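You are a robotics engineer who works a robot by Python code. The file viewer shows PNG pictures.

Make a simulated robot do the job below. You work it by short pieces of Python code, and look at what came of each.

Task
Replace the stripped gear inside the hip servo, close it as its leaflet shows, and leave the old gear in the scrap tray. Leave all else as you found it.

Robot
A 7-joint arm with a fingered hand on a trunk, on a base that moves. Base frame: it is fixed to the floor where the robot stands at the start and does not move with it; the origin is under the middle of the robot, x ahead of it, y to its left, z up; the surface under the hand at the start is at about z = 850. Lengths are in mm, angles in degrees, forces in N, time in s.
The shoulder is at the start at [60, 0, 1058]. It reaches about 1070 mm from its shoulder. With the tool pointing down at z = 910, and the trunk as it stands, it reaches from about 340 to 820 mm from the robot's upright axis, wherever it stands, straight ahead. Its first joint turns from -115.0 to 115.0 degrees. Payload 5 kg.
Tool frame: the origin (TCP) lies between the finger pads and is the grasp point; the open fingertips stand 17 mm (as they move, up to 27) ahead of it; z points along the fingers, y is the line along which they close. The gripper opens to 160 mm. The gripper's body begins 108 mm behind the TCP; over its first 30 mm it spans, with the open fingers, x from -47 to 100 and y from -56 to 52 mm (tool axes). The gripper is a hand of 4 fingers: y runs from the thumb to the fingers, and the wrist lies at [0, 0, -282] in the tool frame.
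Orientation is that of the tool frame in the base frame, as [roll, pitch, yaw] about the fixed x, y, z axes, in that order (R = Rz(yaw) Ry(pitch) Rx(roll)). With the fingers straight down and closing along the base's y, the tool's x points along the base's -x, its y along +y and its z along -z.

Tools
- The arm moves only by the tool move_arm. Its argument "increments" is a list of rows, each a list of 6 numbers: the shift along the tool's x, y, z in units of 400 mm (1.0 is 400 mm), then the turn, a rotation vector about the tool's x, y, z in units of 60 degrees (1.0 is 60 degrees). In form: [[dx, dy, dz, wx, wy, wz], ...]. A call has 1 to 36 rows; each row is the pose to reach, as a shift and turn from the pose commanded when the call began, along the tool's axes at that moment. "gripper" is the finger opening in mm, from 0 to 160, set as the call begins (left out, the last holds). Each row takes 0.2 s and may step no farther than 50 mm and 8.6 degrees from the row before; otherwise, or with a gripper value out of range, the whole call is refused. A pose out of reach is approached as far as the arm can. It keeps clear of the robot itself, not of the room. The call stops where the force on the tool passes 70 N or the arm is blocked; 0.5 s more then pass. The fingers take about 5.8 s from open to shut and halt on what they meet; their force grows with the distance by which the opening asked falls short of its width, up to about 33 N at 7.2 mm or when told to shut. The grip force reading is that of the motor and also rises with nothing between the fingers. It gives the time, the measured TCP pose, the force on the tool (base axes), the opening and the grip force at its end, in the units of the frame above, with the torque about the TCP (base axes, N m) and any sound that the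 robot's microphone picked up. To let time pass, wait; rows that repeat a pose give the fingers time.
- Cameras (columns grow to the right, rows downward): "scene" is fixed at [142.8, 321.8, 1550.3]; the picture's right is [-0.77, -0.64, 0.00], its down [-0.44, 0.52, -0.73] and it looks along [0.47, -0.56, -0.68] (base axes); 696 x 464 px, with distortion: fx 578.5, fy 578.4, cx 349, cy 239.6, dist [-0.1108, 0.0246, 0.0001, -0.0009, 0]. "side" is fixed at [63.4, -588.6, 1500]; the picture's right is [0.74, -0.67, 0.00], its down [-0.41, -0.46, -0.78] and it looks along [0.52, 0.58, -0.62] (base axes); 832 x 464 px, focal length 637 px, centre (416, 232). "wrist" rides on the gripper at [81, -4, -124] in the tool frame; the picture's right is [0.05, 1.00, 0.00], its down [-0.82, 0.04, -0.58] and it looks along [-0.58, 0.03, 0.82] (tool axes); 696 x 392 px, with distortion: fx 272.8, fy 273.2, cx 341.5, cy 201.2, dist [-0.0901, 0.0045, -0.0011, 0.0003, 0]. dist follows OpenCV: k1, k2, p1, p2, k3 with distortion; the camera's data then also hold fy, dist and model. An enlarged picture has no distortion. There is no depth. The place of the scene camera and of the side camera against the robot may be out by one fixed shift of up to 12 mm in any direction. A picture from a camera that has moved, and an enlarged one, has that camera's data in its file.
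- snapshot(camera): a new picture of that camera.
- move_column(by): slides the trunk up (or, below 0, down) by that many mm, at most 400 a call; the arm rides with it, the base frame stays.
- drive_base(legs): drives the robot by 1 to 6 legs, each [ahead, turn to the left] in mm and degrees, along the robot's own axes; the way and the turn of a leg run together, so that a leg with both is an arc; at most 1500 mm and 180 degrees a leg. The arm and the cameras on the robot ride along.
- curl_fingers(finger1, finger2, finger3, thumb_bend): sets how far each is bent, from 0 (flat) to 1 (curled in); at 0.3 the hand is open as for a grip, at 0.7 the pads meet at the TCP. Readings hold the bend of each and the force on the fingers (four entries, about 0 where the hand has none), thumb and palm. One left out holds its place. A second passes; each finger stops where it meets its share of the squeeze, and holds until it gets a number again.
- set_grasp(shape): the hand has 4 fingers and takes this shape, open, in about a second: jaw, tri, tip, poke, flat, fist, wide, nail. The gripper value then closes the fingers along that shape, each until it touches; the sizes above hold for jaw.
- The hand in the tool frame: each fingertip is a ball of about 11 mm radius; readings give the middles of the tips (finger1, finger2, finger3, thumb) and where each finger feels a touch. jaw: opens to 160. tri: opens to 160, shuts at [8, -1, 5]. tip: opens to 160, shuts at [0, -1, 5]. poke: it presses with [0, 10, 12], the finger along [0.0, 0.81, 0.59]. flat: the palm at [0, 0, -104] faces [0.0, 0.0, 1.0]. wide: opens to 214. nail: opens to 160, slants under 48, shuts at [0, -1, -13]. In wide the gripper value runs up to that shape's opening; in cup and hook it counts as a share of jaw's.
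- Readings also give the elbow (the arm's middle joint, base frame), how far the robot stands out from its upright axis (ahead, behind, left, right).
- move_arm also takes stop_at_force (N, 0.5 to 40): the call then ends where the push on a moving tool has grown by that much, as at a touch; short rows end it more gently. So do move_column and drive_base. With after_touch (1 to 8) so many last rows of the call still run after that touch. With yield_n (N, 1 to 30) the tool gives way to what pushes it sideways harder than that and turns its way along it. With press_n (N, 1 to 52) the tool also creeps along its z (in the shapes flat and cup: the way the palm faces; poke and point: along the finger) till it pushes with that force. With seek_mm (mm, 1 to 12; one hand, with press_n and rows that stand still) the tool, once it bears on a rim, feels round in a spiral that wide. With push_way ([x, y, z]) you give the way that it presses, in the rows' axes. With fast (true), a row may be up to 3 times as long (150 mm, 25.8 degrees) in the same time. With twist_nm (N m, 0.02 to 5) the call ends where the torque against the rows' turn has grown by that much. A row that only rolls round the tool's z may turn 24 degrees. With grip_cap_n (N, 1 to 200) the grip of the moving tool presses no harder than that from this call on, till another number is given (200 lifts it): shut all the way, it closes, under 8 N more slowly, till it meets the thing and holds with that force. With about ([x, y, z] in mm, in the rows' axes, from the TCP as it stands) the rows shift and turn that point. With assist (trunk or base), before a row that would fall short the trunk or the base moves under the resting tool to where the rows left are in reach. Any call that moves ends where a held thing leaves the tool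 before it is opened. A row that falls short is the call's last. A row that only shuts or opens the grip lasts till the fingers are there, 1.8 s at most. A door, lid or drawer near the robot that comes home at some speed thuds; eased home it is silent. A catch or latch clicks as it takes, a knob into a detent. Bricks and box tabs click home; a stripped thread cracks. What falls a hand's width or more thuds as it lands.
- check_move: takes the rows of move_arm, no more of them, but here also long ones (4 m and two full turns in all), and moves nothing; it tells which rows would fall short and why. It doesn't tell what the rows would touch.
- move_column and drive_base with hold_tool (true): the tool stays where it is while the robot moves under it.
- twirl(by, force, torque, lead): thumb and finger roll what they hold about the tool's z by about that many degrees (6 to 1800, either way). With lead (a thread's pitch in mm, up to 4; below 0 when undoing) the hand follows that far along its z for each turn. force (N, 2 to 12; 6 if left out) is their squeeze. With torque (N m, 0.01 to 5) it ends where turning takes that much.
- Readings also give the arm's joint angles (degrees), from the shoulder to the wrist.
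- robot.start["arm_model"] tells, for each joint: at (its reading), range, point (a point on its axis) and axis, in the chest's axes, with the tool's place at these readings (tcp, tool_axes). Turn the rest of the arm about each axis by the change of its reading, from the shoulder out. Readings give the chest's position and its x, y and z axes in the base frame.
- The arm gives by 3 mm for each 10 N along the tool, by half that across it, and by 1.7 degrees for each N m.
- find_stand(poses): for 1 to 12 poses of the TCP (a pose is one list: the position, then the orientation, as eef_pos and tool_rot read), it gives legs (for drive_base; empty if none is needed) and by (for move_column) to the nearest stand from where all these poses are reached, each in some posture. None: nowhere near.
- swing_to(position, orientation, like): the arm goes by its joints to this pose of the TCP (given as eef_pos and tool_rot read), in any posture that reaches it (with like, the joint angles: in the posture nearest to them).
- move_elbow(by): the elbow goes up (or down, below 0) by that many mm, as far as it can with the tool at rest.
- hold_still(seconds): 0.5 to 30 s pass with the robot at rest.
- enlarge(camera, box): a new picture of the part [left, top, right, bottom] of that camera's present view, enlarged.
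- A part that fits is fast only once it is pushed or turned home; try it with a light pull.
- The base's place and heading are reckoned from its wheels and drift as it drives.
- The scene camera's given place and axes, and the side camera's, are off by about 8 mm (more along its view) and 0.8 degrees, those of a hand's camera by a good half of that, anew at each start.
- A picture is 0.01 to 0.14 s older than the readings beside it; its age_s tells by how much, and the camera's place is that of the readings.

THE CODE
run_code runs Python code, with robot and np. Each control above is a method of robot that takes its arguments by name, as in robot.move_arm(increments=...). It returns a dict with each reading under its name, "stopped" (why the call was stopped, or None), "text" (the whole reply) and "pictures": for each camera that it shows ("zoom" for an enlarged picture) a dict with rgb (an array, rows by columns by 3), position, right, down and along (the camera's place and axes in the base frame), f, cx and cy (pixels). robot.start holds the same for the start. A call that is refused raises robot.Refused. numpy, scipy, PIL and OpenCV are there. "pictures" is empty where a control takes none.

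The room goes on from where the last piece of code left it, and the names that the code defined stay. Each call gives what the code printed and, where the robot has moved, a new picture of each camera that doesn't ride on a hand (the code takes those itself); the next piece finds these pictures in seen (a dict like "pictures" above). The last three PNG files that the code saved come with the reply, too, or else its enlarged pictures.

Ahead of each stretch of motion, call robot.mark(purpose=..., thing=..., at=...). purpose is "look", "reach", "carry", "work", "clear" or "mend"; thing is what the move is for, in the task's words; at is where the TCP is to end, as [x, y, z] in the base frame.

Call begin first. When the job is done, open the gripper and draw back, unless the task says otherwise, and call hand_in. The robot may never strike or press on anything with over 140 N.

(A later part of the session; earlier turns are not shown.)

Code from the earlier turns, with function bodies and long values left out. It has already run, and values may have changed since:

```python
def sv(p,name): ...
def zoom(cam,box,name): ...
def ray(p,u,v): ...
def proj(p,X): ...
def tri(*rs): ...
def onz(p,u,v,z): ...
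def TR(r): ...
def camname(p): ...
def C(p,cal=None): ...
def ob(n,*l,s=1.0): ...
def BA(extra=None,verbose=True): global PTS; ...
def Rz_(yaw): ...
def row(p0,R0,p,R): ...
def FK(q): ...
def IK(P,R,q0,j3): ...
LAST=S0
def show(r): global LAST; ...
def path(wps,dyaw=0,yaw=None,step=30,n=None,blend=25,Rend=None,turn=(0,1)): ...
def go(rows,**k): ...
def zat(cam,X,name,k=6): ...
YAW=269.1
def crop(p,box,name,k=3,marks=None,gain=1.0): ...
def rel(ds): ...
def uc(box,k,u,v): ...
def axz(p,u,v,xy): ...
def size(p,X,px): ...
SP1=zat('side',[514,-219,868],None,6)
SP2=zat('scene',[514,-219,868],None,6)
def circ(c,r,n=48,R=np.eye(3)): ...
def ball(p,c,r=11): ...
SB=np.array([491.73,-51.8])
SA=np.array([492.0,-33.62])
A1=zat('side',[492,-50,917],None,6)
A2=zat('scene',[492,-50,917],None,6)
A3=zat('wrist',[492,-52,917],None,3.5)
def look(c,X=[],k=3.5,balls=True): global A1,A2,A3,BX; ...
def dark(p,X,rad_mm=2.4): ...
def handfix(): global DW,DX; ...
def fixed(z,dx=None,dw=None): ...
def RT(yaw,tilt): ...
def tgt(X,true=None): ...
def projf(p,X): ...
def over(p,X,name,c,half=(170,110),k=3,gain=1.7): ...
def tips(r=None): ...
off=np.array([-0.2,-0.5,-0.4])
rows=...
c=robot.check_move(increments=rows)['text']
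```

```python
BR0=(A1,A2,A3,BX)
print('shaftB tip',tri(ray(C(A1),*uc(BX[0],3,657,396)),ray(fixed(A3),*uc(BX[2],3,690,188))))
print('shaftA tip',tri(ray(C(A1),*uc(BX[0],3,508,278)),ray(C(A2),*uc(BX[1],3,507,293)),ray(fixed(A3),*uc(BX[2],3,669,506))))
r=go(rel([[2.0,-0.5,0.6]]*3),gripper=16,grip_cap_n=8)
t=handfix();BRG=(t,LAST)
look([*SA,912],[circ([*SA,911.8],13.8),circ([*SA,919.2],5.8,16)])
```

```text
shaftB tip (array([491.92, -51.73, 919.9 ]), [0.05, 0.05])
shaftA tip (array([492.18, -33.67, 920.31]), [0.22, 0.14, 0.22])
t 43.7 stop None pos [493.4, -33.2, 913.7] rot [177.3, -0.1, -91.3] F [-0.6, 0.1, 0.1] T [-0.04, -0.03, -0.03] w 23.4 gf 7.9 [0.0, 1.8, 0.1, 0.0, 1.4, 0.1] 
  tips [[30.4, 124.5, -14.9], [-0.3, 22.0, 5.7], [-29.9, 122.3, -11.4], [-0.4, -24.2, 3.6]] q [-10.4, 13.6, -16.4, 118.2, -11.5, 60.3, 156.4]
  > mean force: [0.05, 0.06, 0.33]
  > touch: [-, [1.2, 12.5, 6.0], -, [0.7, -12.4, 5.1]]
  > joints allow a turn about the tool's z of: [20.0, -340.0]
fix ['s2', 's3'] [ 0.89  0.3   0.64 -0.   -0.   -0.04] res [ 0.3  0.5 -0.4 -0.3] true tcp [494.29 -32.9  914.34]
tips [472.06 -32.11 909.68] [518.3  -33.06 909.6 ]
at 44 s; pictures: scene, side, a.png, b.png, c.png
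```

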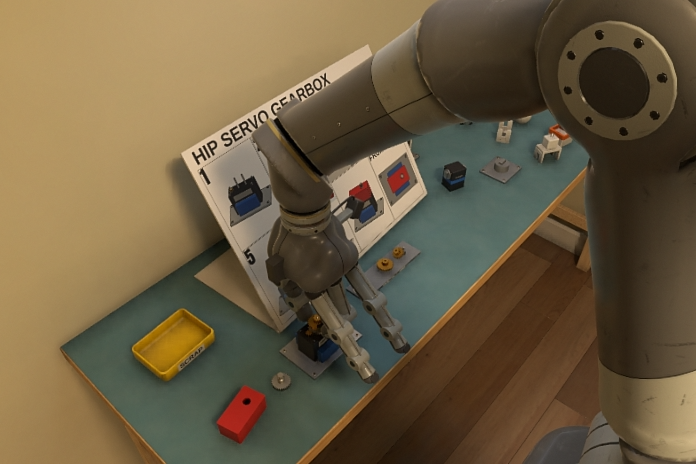

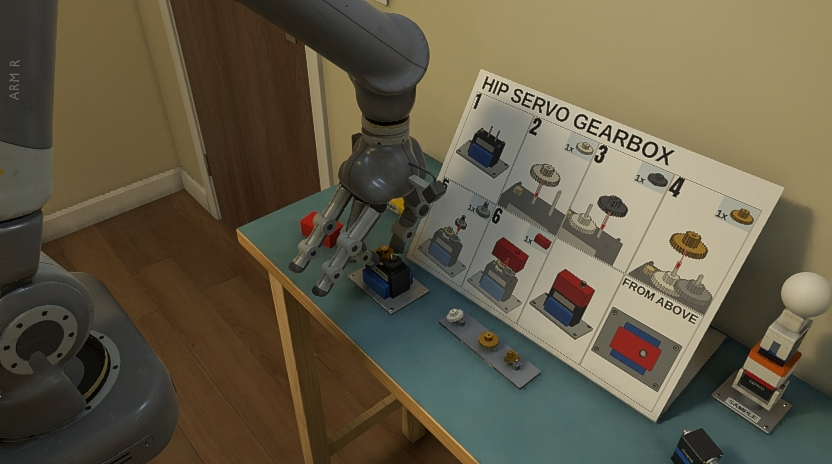

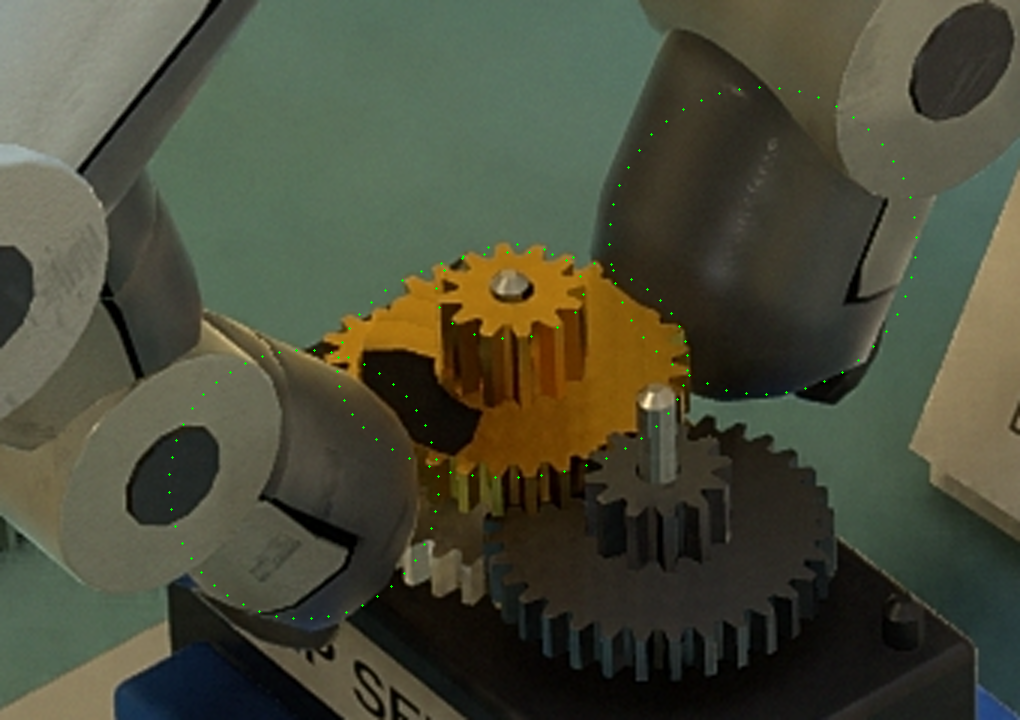

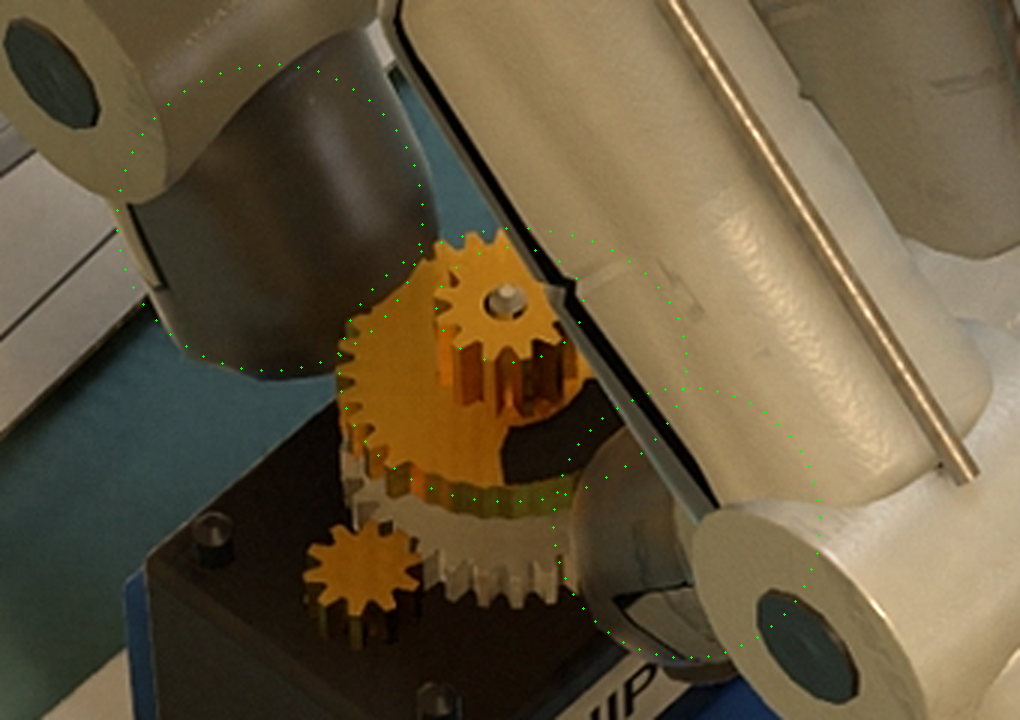

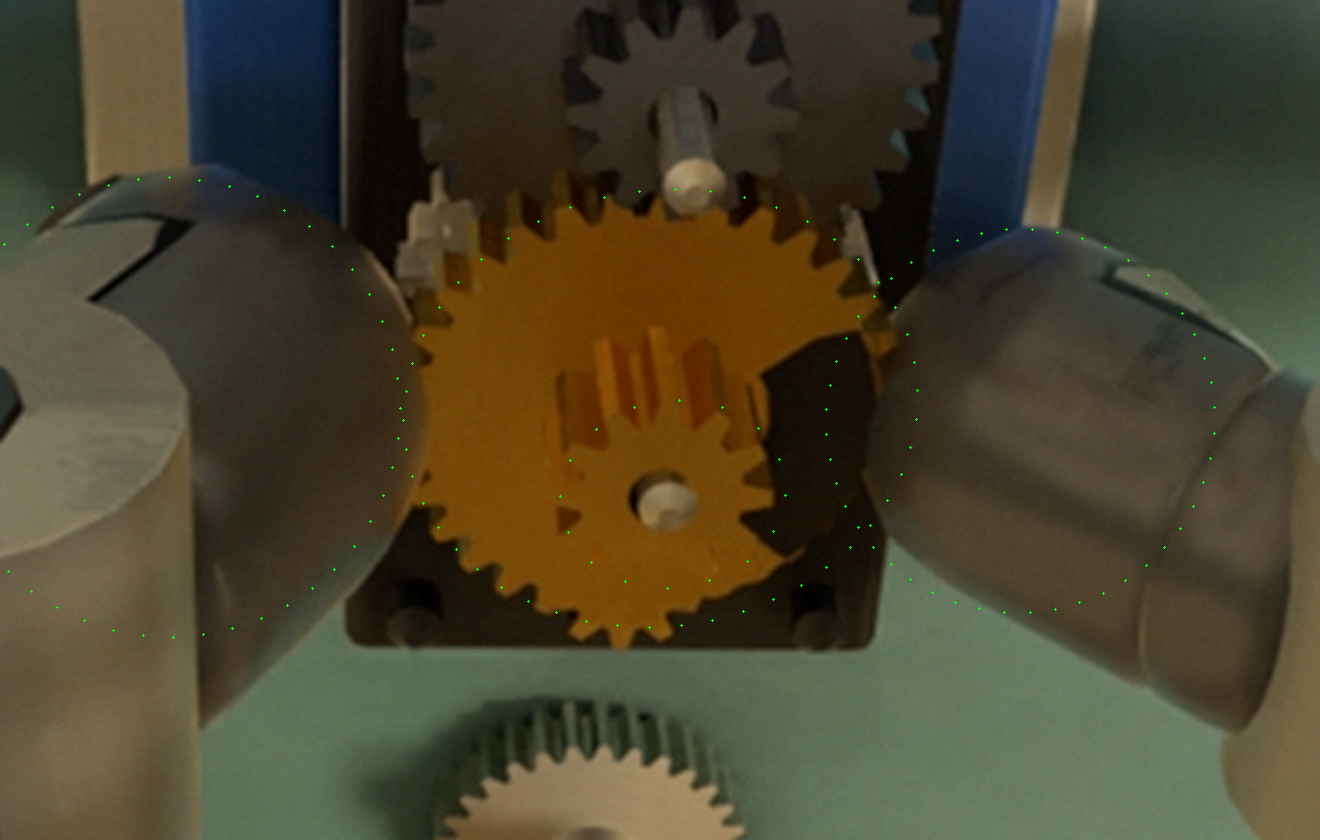

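```python
robot.mark(purpose='carry',thing='stripped gear',at=[648,106,874])
r=go(rel([[0,0,0],[-0.3,0,1],[-0.6,0,3],[-0.6,0,6],[-0.6,0,10],[-0.6,0,15],[-0.6,0,20],[-0.6,0,26]]))
t=handfix()
look([*SA,925],[circ([*SA,937.8],13.8),circ([*SA,945.2],5.8,16)],balls=False)
```

```text
t 45.8 stop None pos [492.3, -33.3, 941.4] rot [177.3, -0.1, -91.3] F [0.6, 0.8, -1.0] T [-0.02, -0.01, 0.03] w 22.1 gf 8.7 [0.0, 6.7, 0.1, 0.0, 6.8, 0.0] 
  tips [[29.7, 94.7, 3.8], [0.4, 21.0, 5.9], [-29.9, 107.4, -0.3], [0.4, -22.8, 4.5]] q [-10.9, 11.2, -16.7, 116.7, -13.9, 64.8, 155.9]
  > touch: [-, [2.1, 13.0, 5.7], -, [0.9, -12.9, 4.3]]
  > joints allow a turn about the tool's z of: [20.0, -340.0]
fix ['s2', 's3'] [ 0.62 -0.46  1.05 -0.03 -0.01 -0.06] res [ 0.6  0.6 -0.8 -0.6] true tcp [492.92 -33.76 942.45]
tips [471.66 -33.68 937.54] [515.47 -34.68 936.88]
at 46 s; pictures: scene, side, a.png, b.png, c.png
```

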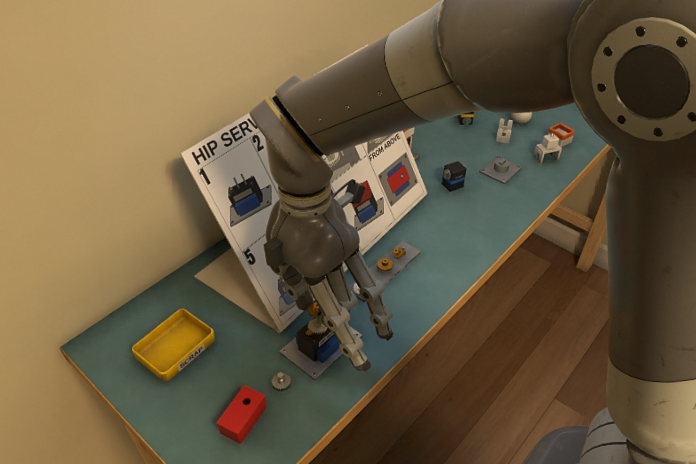

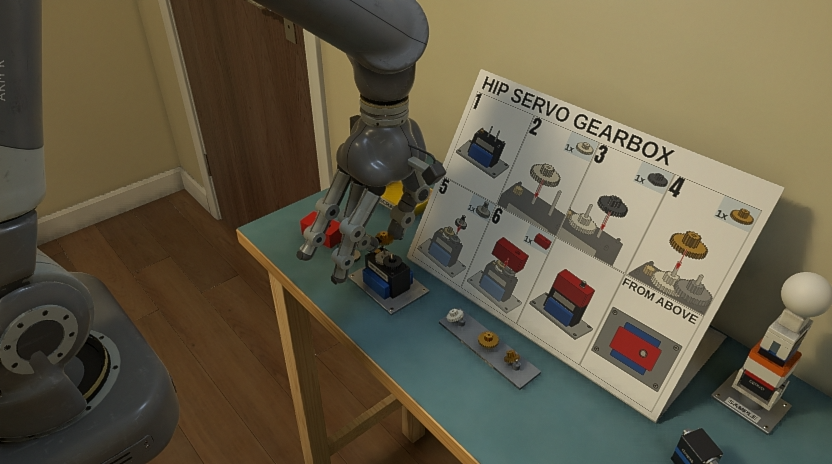

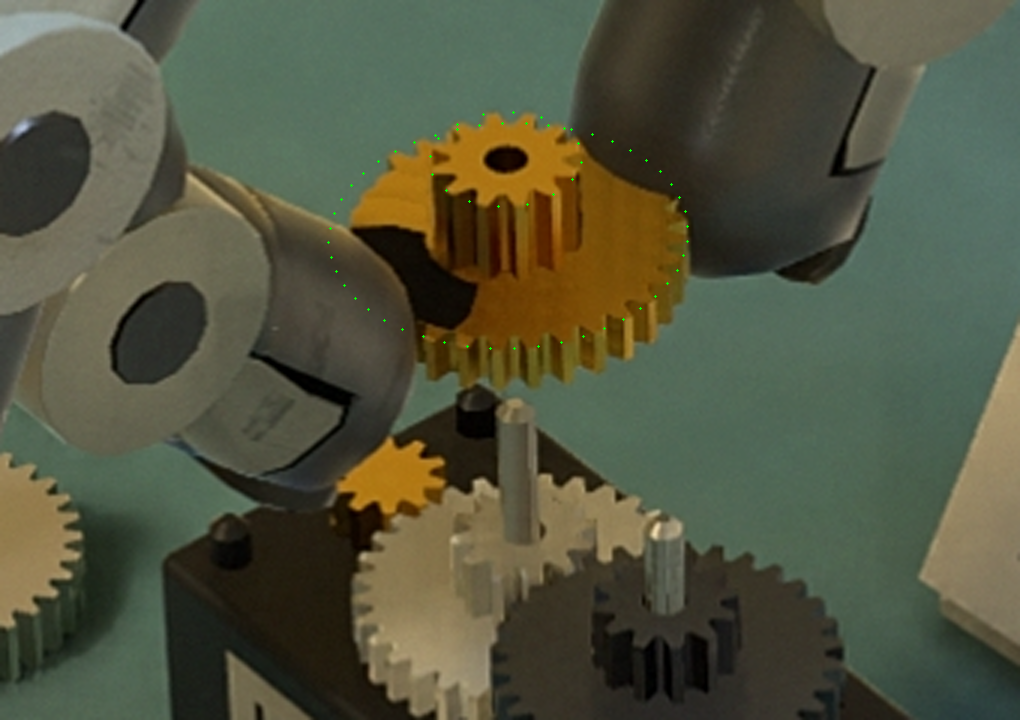

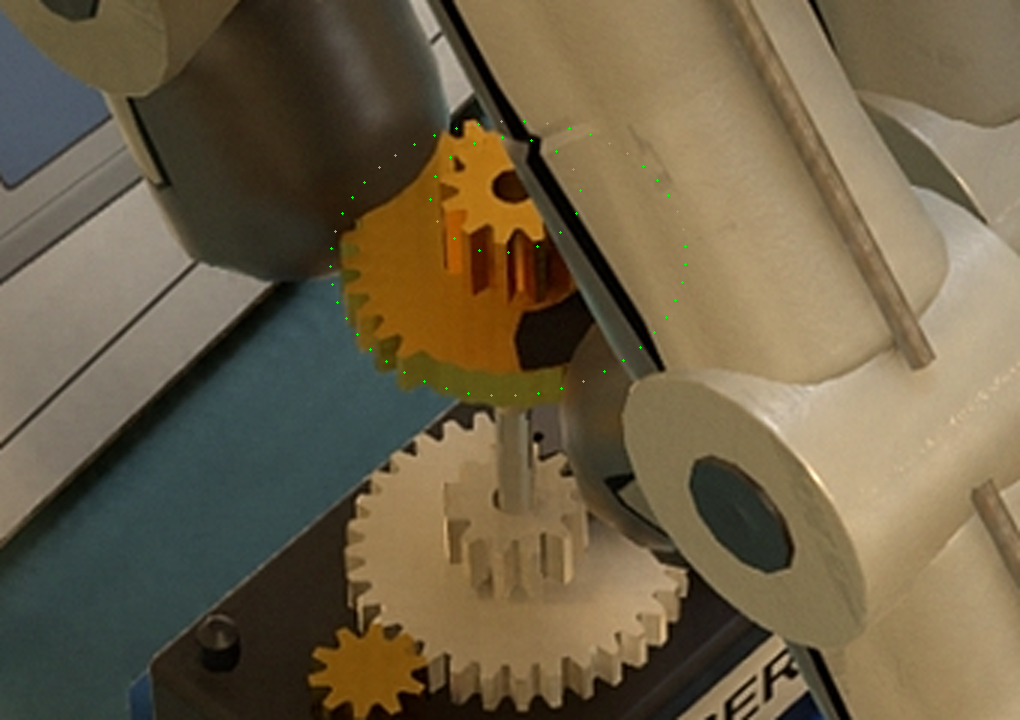

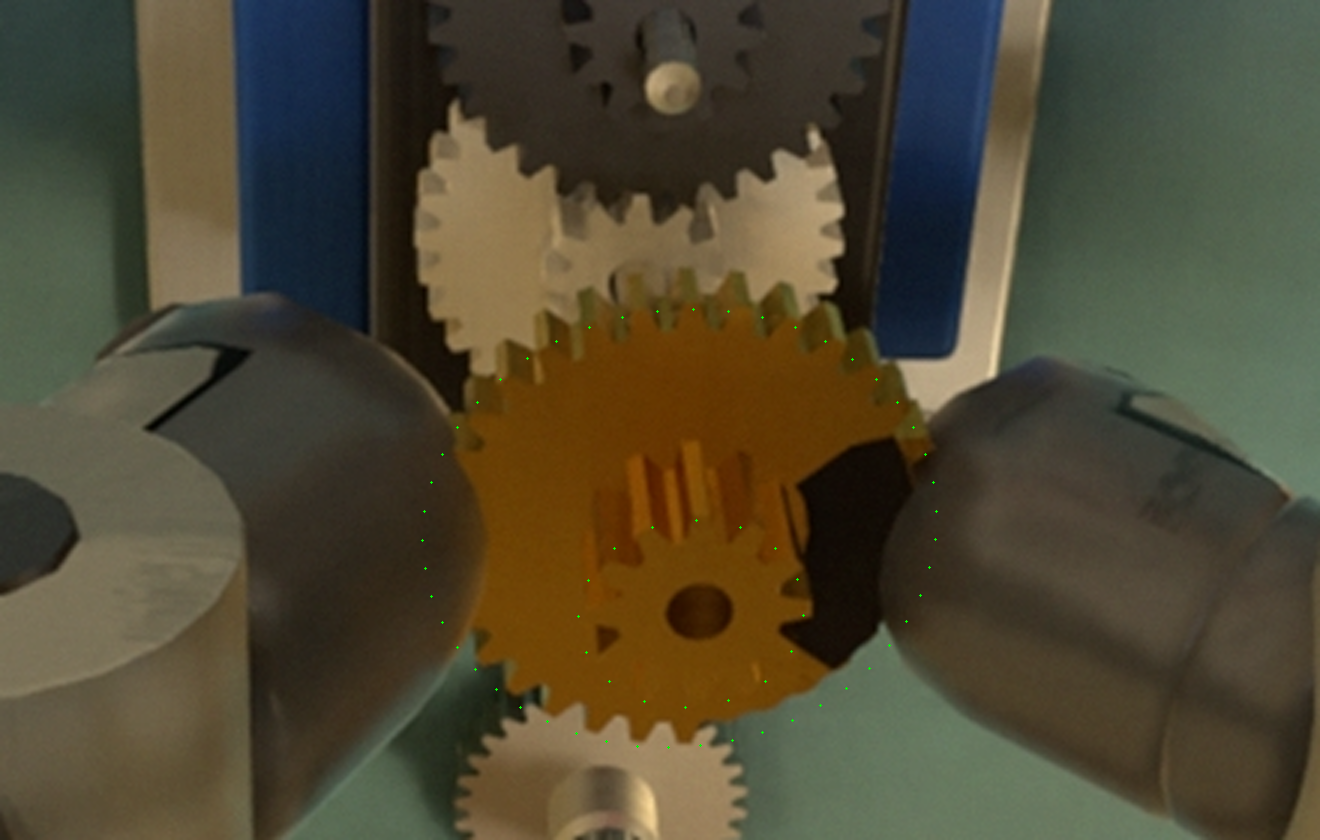

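```python
BR1=(A1,A2,A3,BX,LAST)
rows=path([[495,10,958],[540,122,945],[648,120,925],[648,120,887]],dyaw=26,Rend=RT(295,2.7),step=34,blend=50)
c=robot.check_move(increments=rows)['text'];assert c.startswith('every row'),c
r=go(rows)
A1=zat('side',[648,115,875],'a.png',5);A2=zat('scene',[648,115,875],'b.png',4);A3=zat('wrist',[648,115,875],'c.png',1.6)
```

```text
t 48.6 stop None pos [648.5, 121.7, 885.8] rot [177.1, 0.3, -64.7] F [-0.2, 0.6, -0.1] T [0.01, 0.01, 0.01] w 21.9 gf 8.0 [0.0, 6.7, 0.0, 0.0, 6.9, 0.0] 
  tips [[29.7, 94.7, 3.8], [0.4, 21.0, 5.9], [-29.9, 107.4, -0.3], [0.4, -22.8, 4.5]] q [-15.7, 36.7, -5.6, 85.8, -16.3, 71.3, 144.3]
  > touch: [-, [1.7, 13.4, 6.7], -, [1.0, -12.7, 4.1]]
  > joints allow a turn about the tool's z of: [120.0, -340.0]
at 49 s; pictures: scene, side, a.png, b.png, c.png
```

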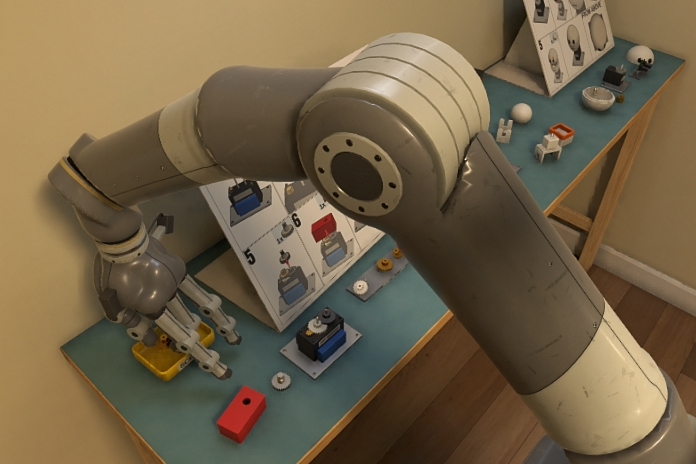

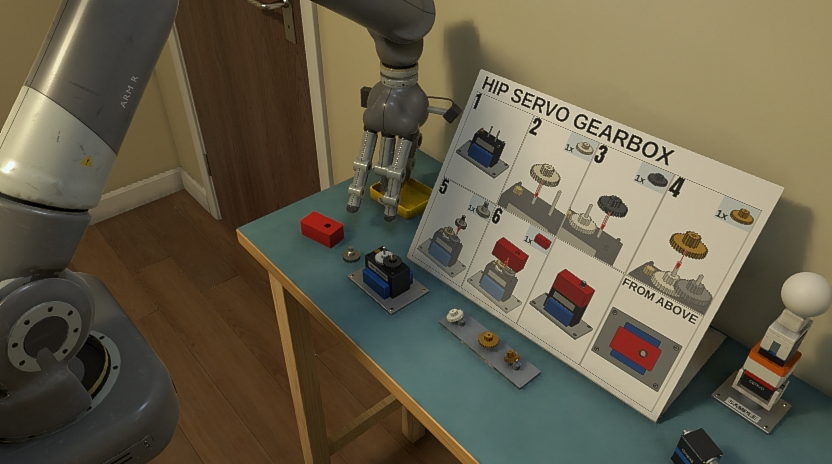

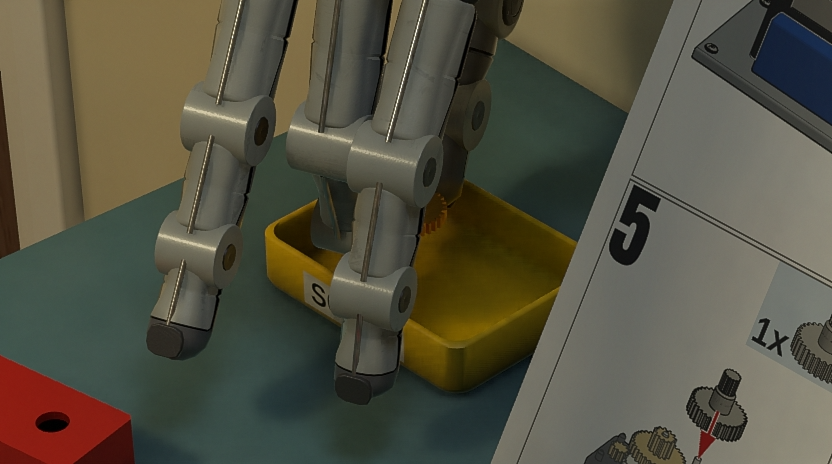

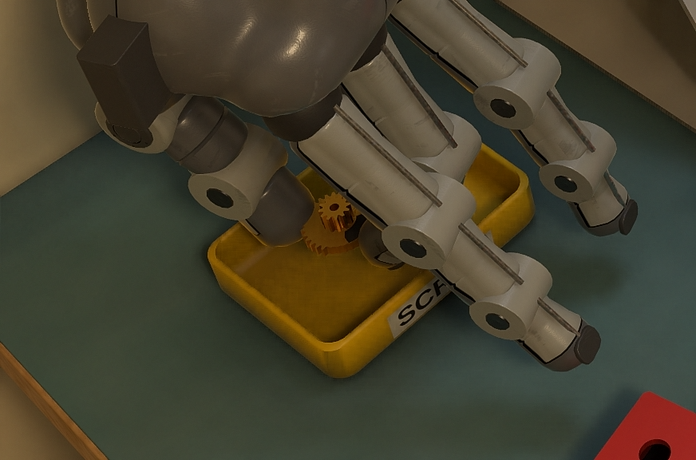

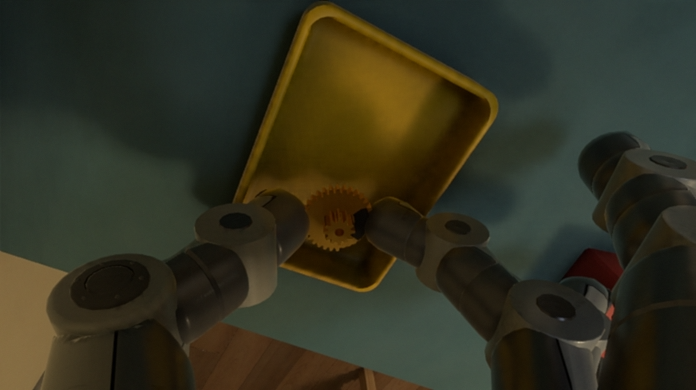

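```python
print(tri(ray(C(SP1),*uc([316,142],4,410,273)),ray(C(SP2),*uc([268,152],5,400,304))))
print(tri(ray(C(SP1),*uc([316,142],4,402,369)),ray(C(SP2),*uc([268,152],5,392,401))))
robot.mark(purpose='clear',thing='stripped gear',at=[640,121,925])
r=go([[0]*6],gripper=30)
A2=zat('scene',[648,115,865],None,5)
SPX=np.array([513.8,-218.7])
robot.mark(purpose='reach',thing='spare brass gear',at=[513.7,-218.7,871.3])
rows=path([[645,121,935],[530,120,955],[490,0,968],[495,-130,962],[513.3,-218.7,945],[513.3,-218.7,893]],dyaw=-26,Rend=RT(YAW,2.7),step=38,blend=50,turn=(0.1,0.6))
c=robot.check_move(increments=rows)['text'];assert c.startswith('every row'),c
r=go(rows,gripper=38)
DX=np.zeros(3);DW=np.zeros(3)
look([*SPX,876],[circ([*SPX,867.7],13.8),circ([*SPX,875.3],1.75,16)])
```

```text
(array([ 514.  , -218.78,  875.24]), [0.15, 0.15])
(array([ 514.11, -218.82,  867.53]), [0.14, 0.14])
t 49.9 stop None pos [648.4, 121.5, 885.9] rot [177.1, 0.3, -64.7] F [-1.0, 0.9, -0.3] T [0.02, 0.0, -0.01] w 29.2 gf 0.1 [0.1, 0.0, 0.0, 0.0, 0.3, 0.0] 
  tips [[29.3, 118.6, -10.6], [0.3, 24.9, 6.3], [-30.5, 119.9, -11.4], [0.6, -26.4, 4.2]] q [-15.7, 36.7, -5.6, 85.8, -16.3, 71.2, 144.4]
  > mean force: [0.08, -0.12, 0.13]
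  > joints allow a turn about the tool's z of: [120.0, -340.0]
t 54.2 stop None pos [513.7, -220.8, 895.6] rot [177.5, 0.2, -91.0] F [0.8, 0.0, 0.7] T [0.0, 0.01, 0.02] w 37.6 gf 0.0 [0.1, 0.1, 0.0, 0.0, 0.1, 0.0] 
  tips [[30.4, 123.6, -14.2], [-0.3, 28.6, 6.0], [-29.9, 123.5, -14.8], [-0.6, -31.5, 4.2]] q [7.3, 24.6, -22.0, 106.5, -6.9, 62.4, 130.1]
  > joints allow a turn about the tool's z of: [140.0, -340.0]
tips [ 484.88 -219.98  890.85] [ 544.99 -220.73  890.03]
at 54 s; pictures: scene, side, a.png, b.png, c.png
```

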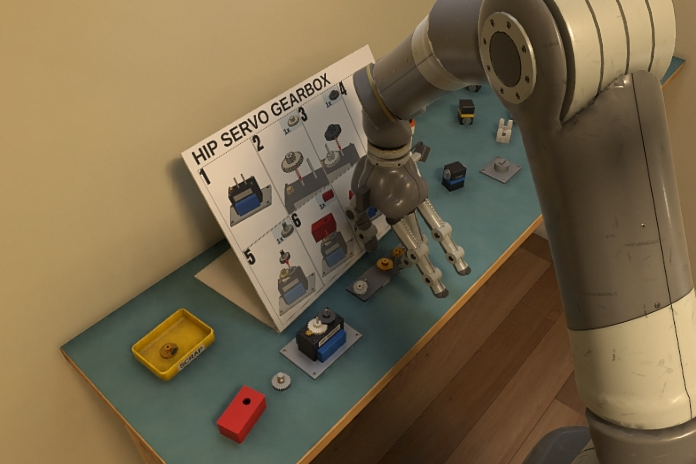

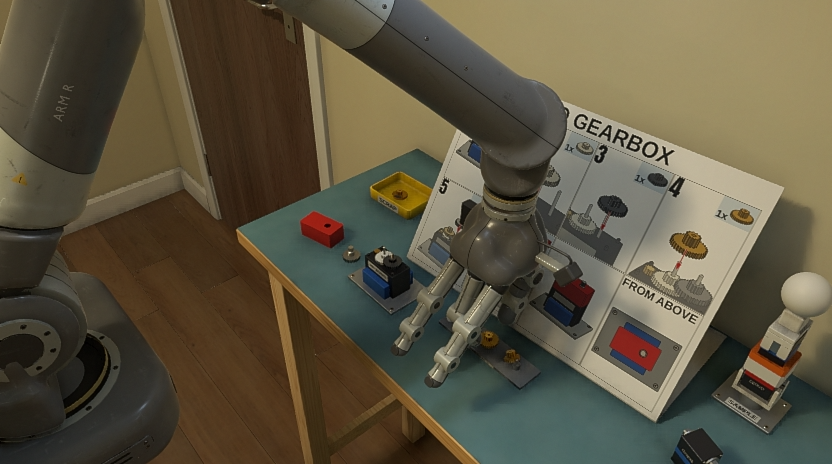

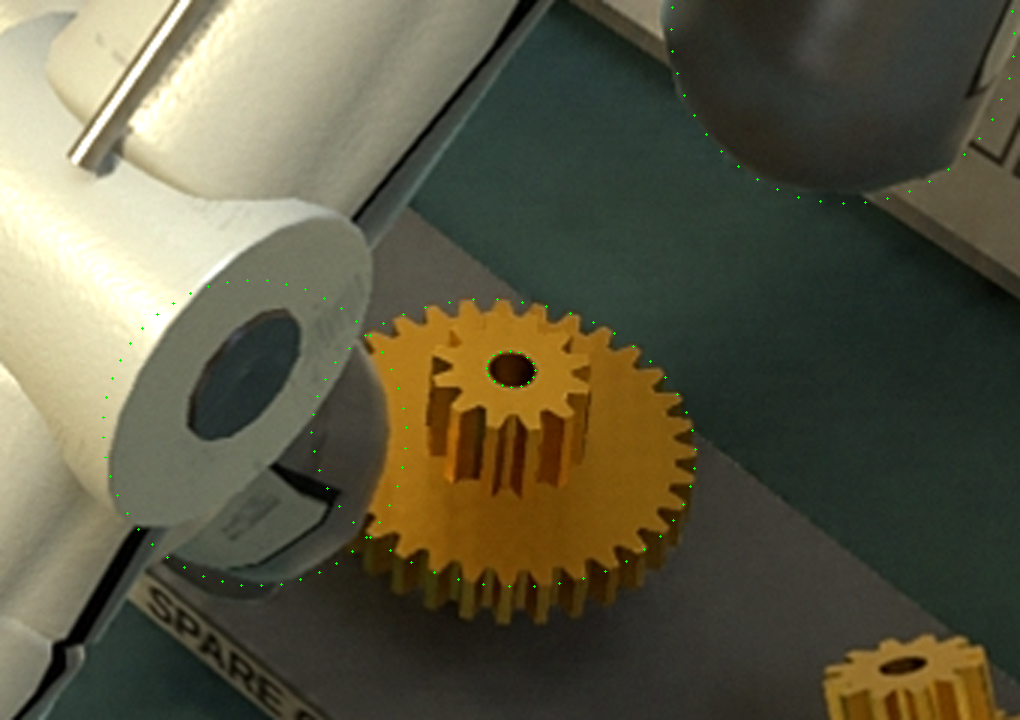

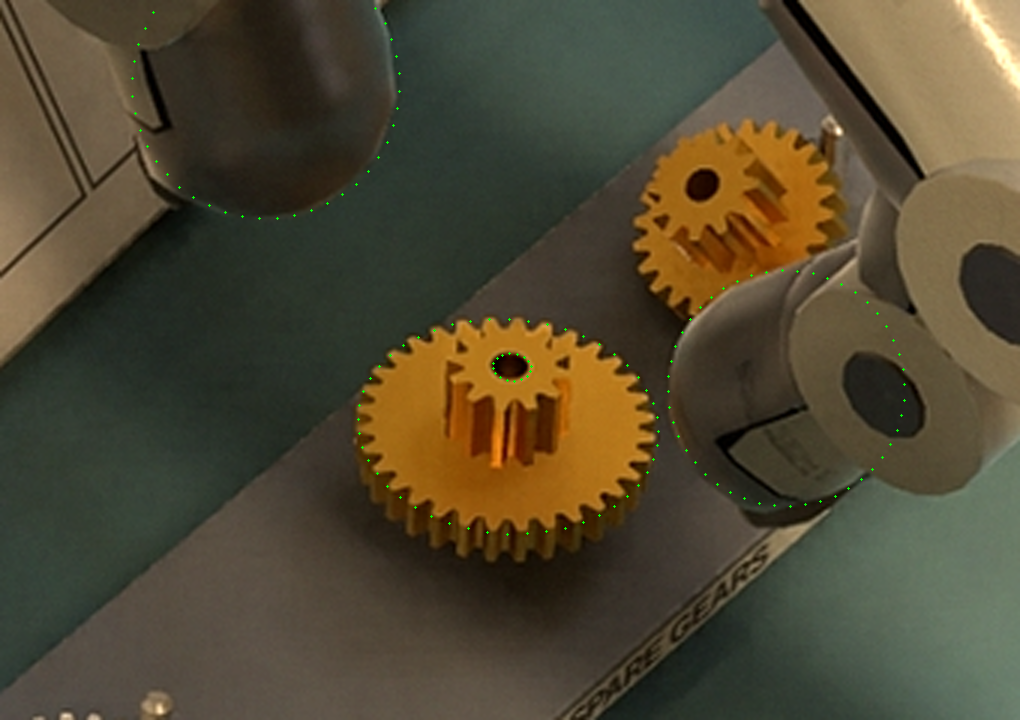

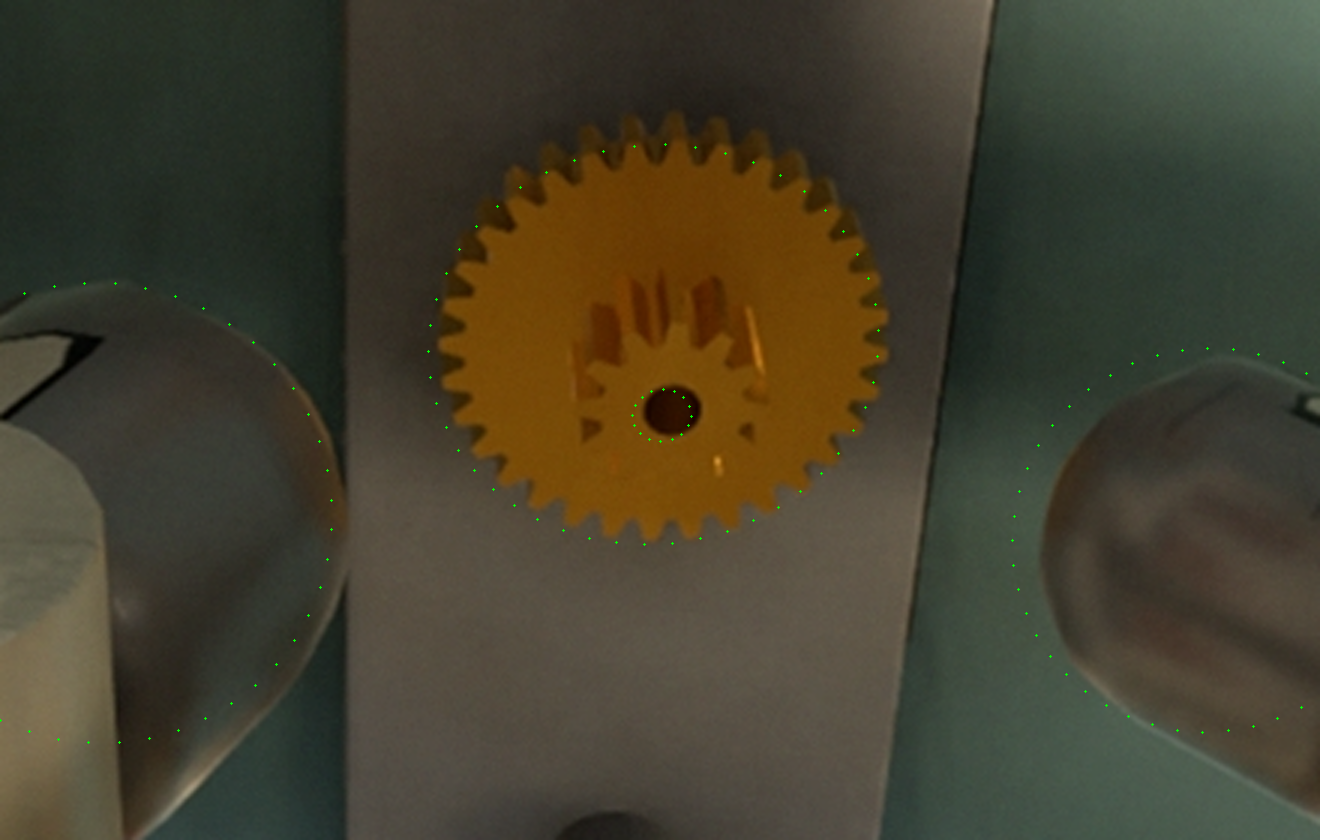

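```python
SPX=np.array([514.0,-218.8])
r=go(rel([[0.3,0.6,-9],[0.5,1.1,-18],[0.5,1.1,-23],[0.5,1.1,-24.5]]))
look([*SPX,868],[circ([*SPX,867.6],13.8),circ([*SPX,875.3],1.75,16)])
```

```text
t 55.3 stop None pos [513.6, -217.9, 871.0] rot [177.3, 0.2, -90.9] F [0.0, -0.4, -1.0] T [0.01, -0.03, -0.01] w 37.6 gf 0.0 [0.0, 0.0, 0.0, 0.0, 0.0, 0.0] 
  tips [[30.4, 123.6, -14.2], [-0.3, 28.6, 6.0], [-29.9, 123.5, -14.8], [-0.6, -31.5, 4.2]] q [7.6, 26.7, -21.6, 107.7, -4.5, 58.6, 130.6]
  > joints allow a turn about the tool's z of: [140.0, -340.0]
tips [ 484.76 -217.13  866.35] [ 544.87 -217.77  865.32]
at 55 s; pictures: scene, side, a.png, b.png, c.png
```

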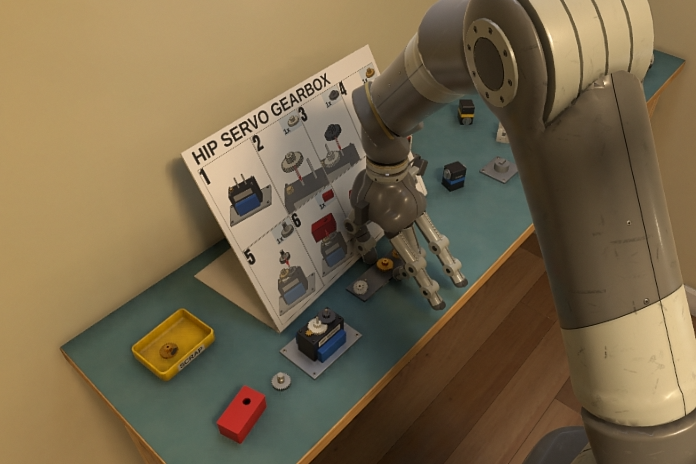

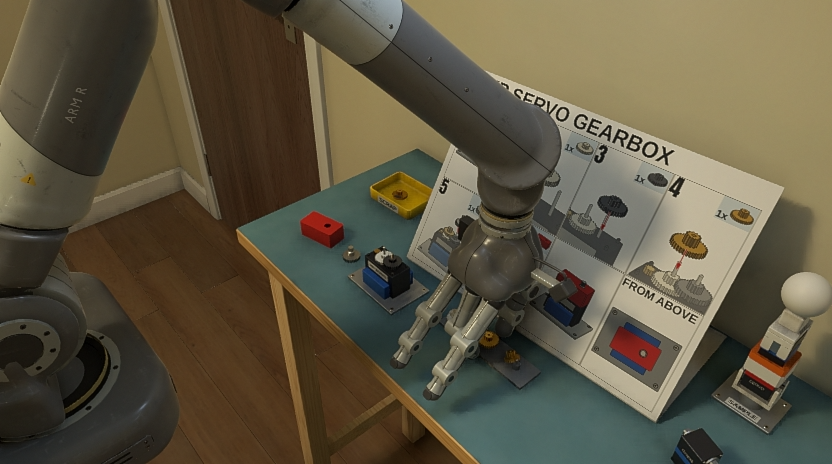

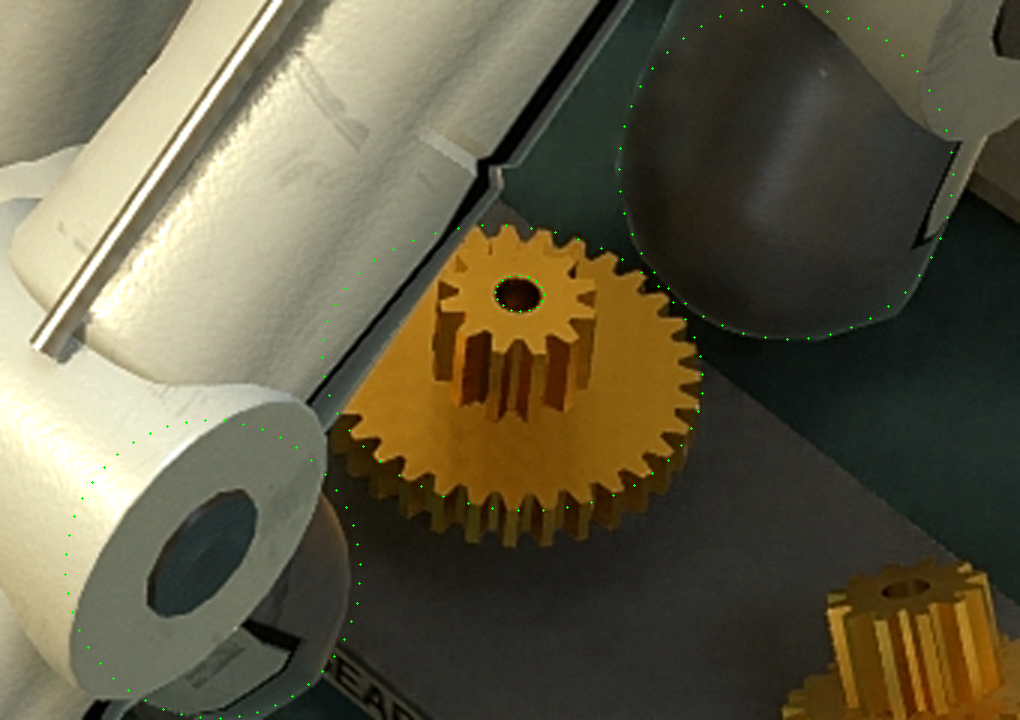

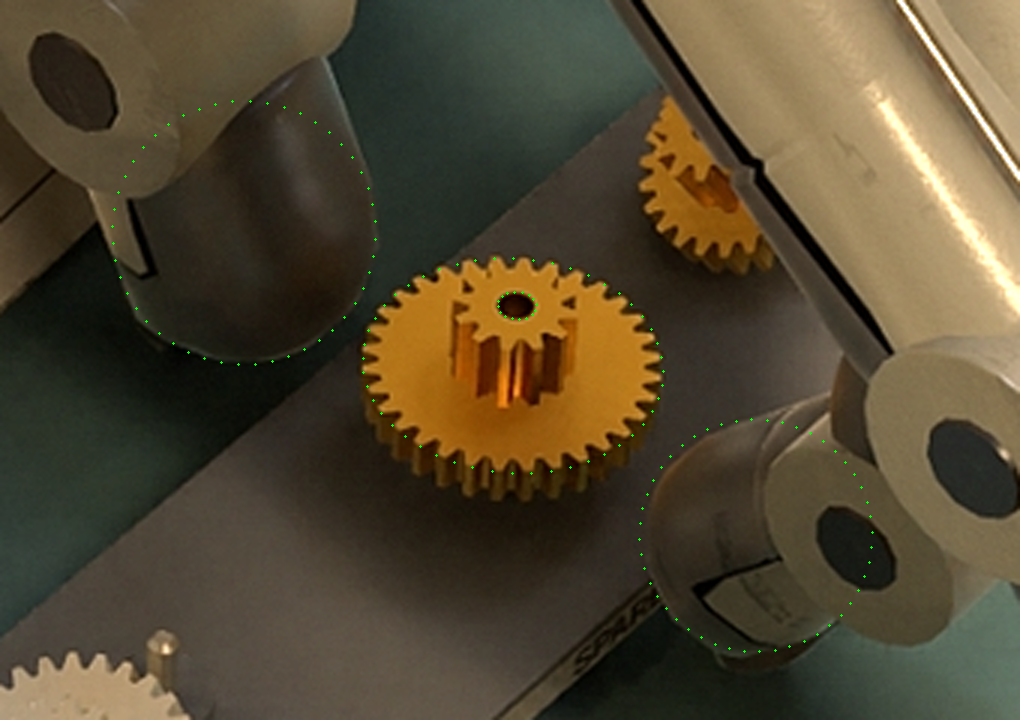

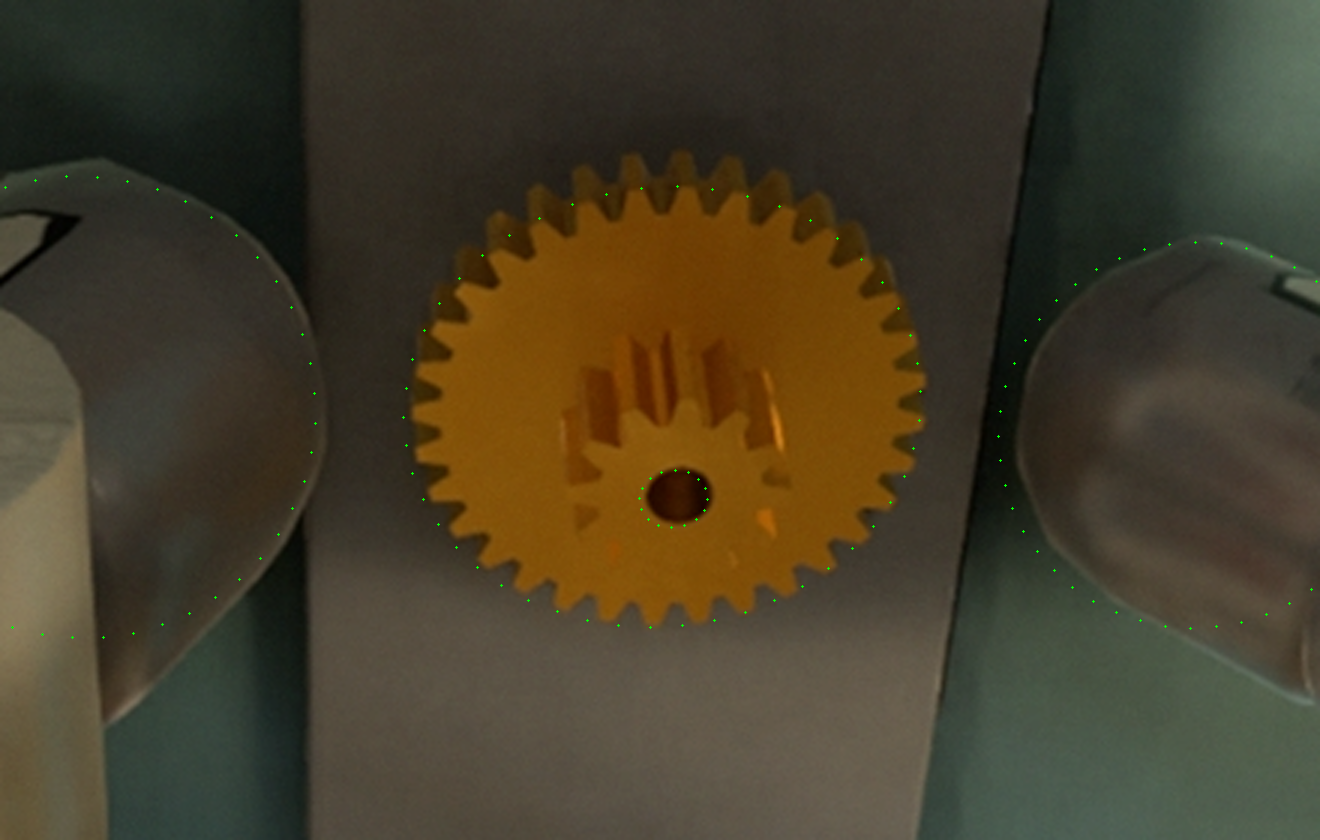

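```python
r=go(rel([[0,-1.3,0.8]]*5),gripper=16,grip_cap_n=8)
look([*SPX,868],[circ([*SPX,867.6],13.8),circ([*SPX,875.3],1.75,16)])
```

```text
t 56.7 stop None pos [513.6, -220.6, 871.5] rot [177.6, 0.1, -90.9] F [0.0, -0.1, 0.2] T [0.0, 0.0, 0.01] w 24.4 gf 7.7 [0.0, 6.3, 0.0, 0.1, 6.0, 0.1] 
  tips [[29.7, 110.9, -4.6], [0.0, 21.0, 5.9], [-29.9, 110.7, -4.7], [-0.3, -23.5, 3.3]] q [7.7, 26.8, -21.6, 107.7, -4.5, 58.5, 130.4]
  > mean force: [-0.16, 0.08, 0.49]
  > touch: [-, [-0.7, 14.4, 9.2], -, [0.2, -14.9, 5.8]]
  > joints allow a turn about the tool's z of: [140.0, -340.0]
tips [ 492.37 -220.26  866.48] [ 536.94 -220.66  867.22]
at 57 s; pictures: scene, side, a.png, b.png, c.png
```

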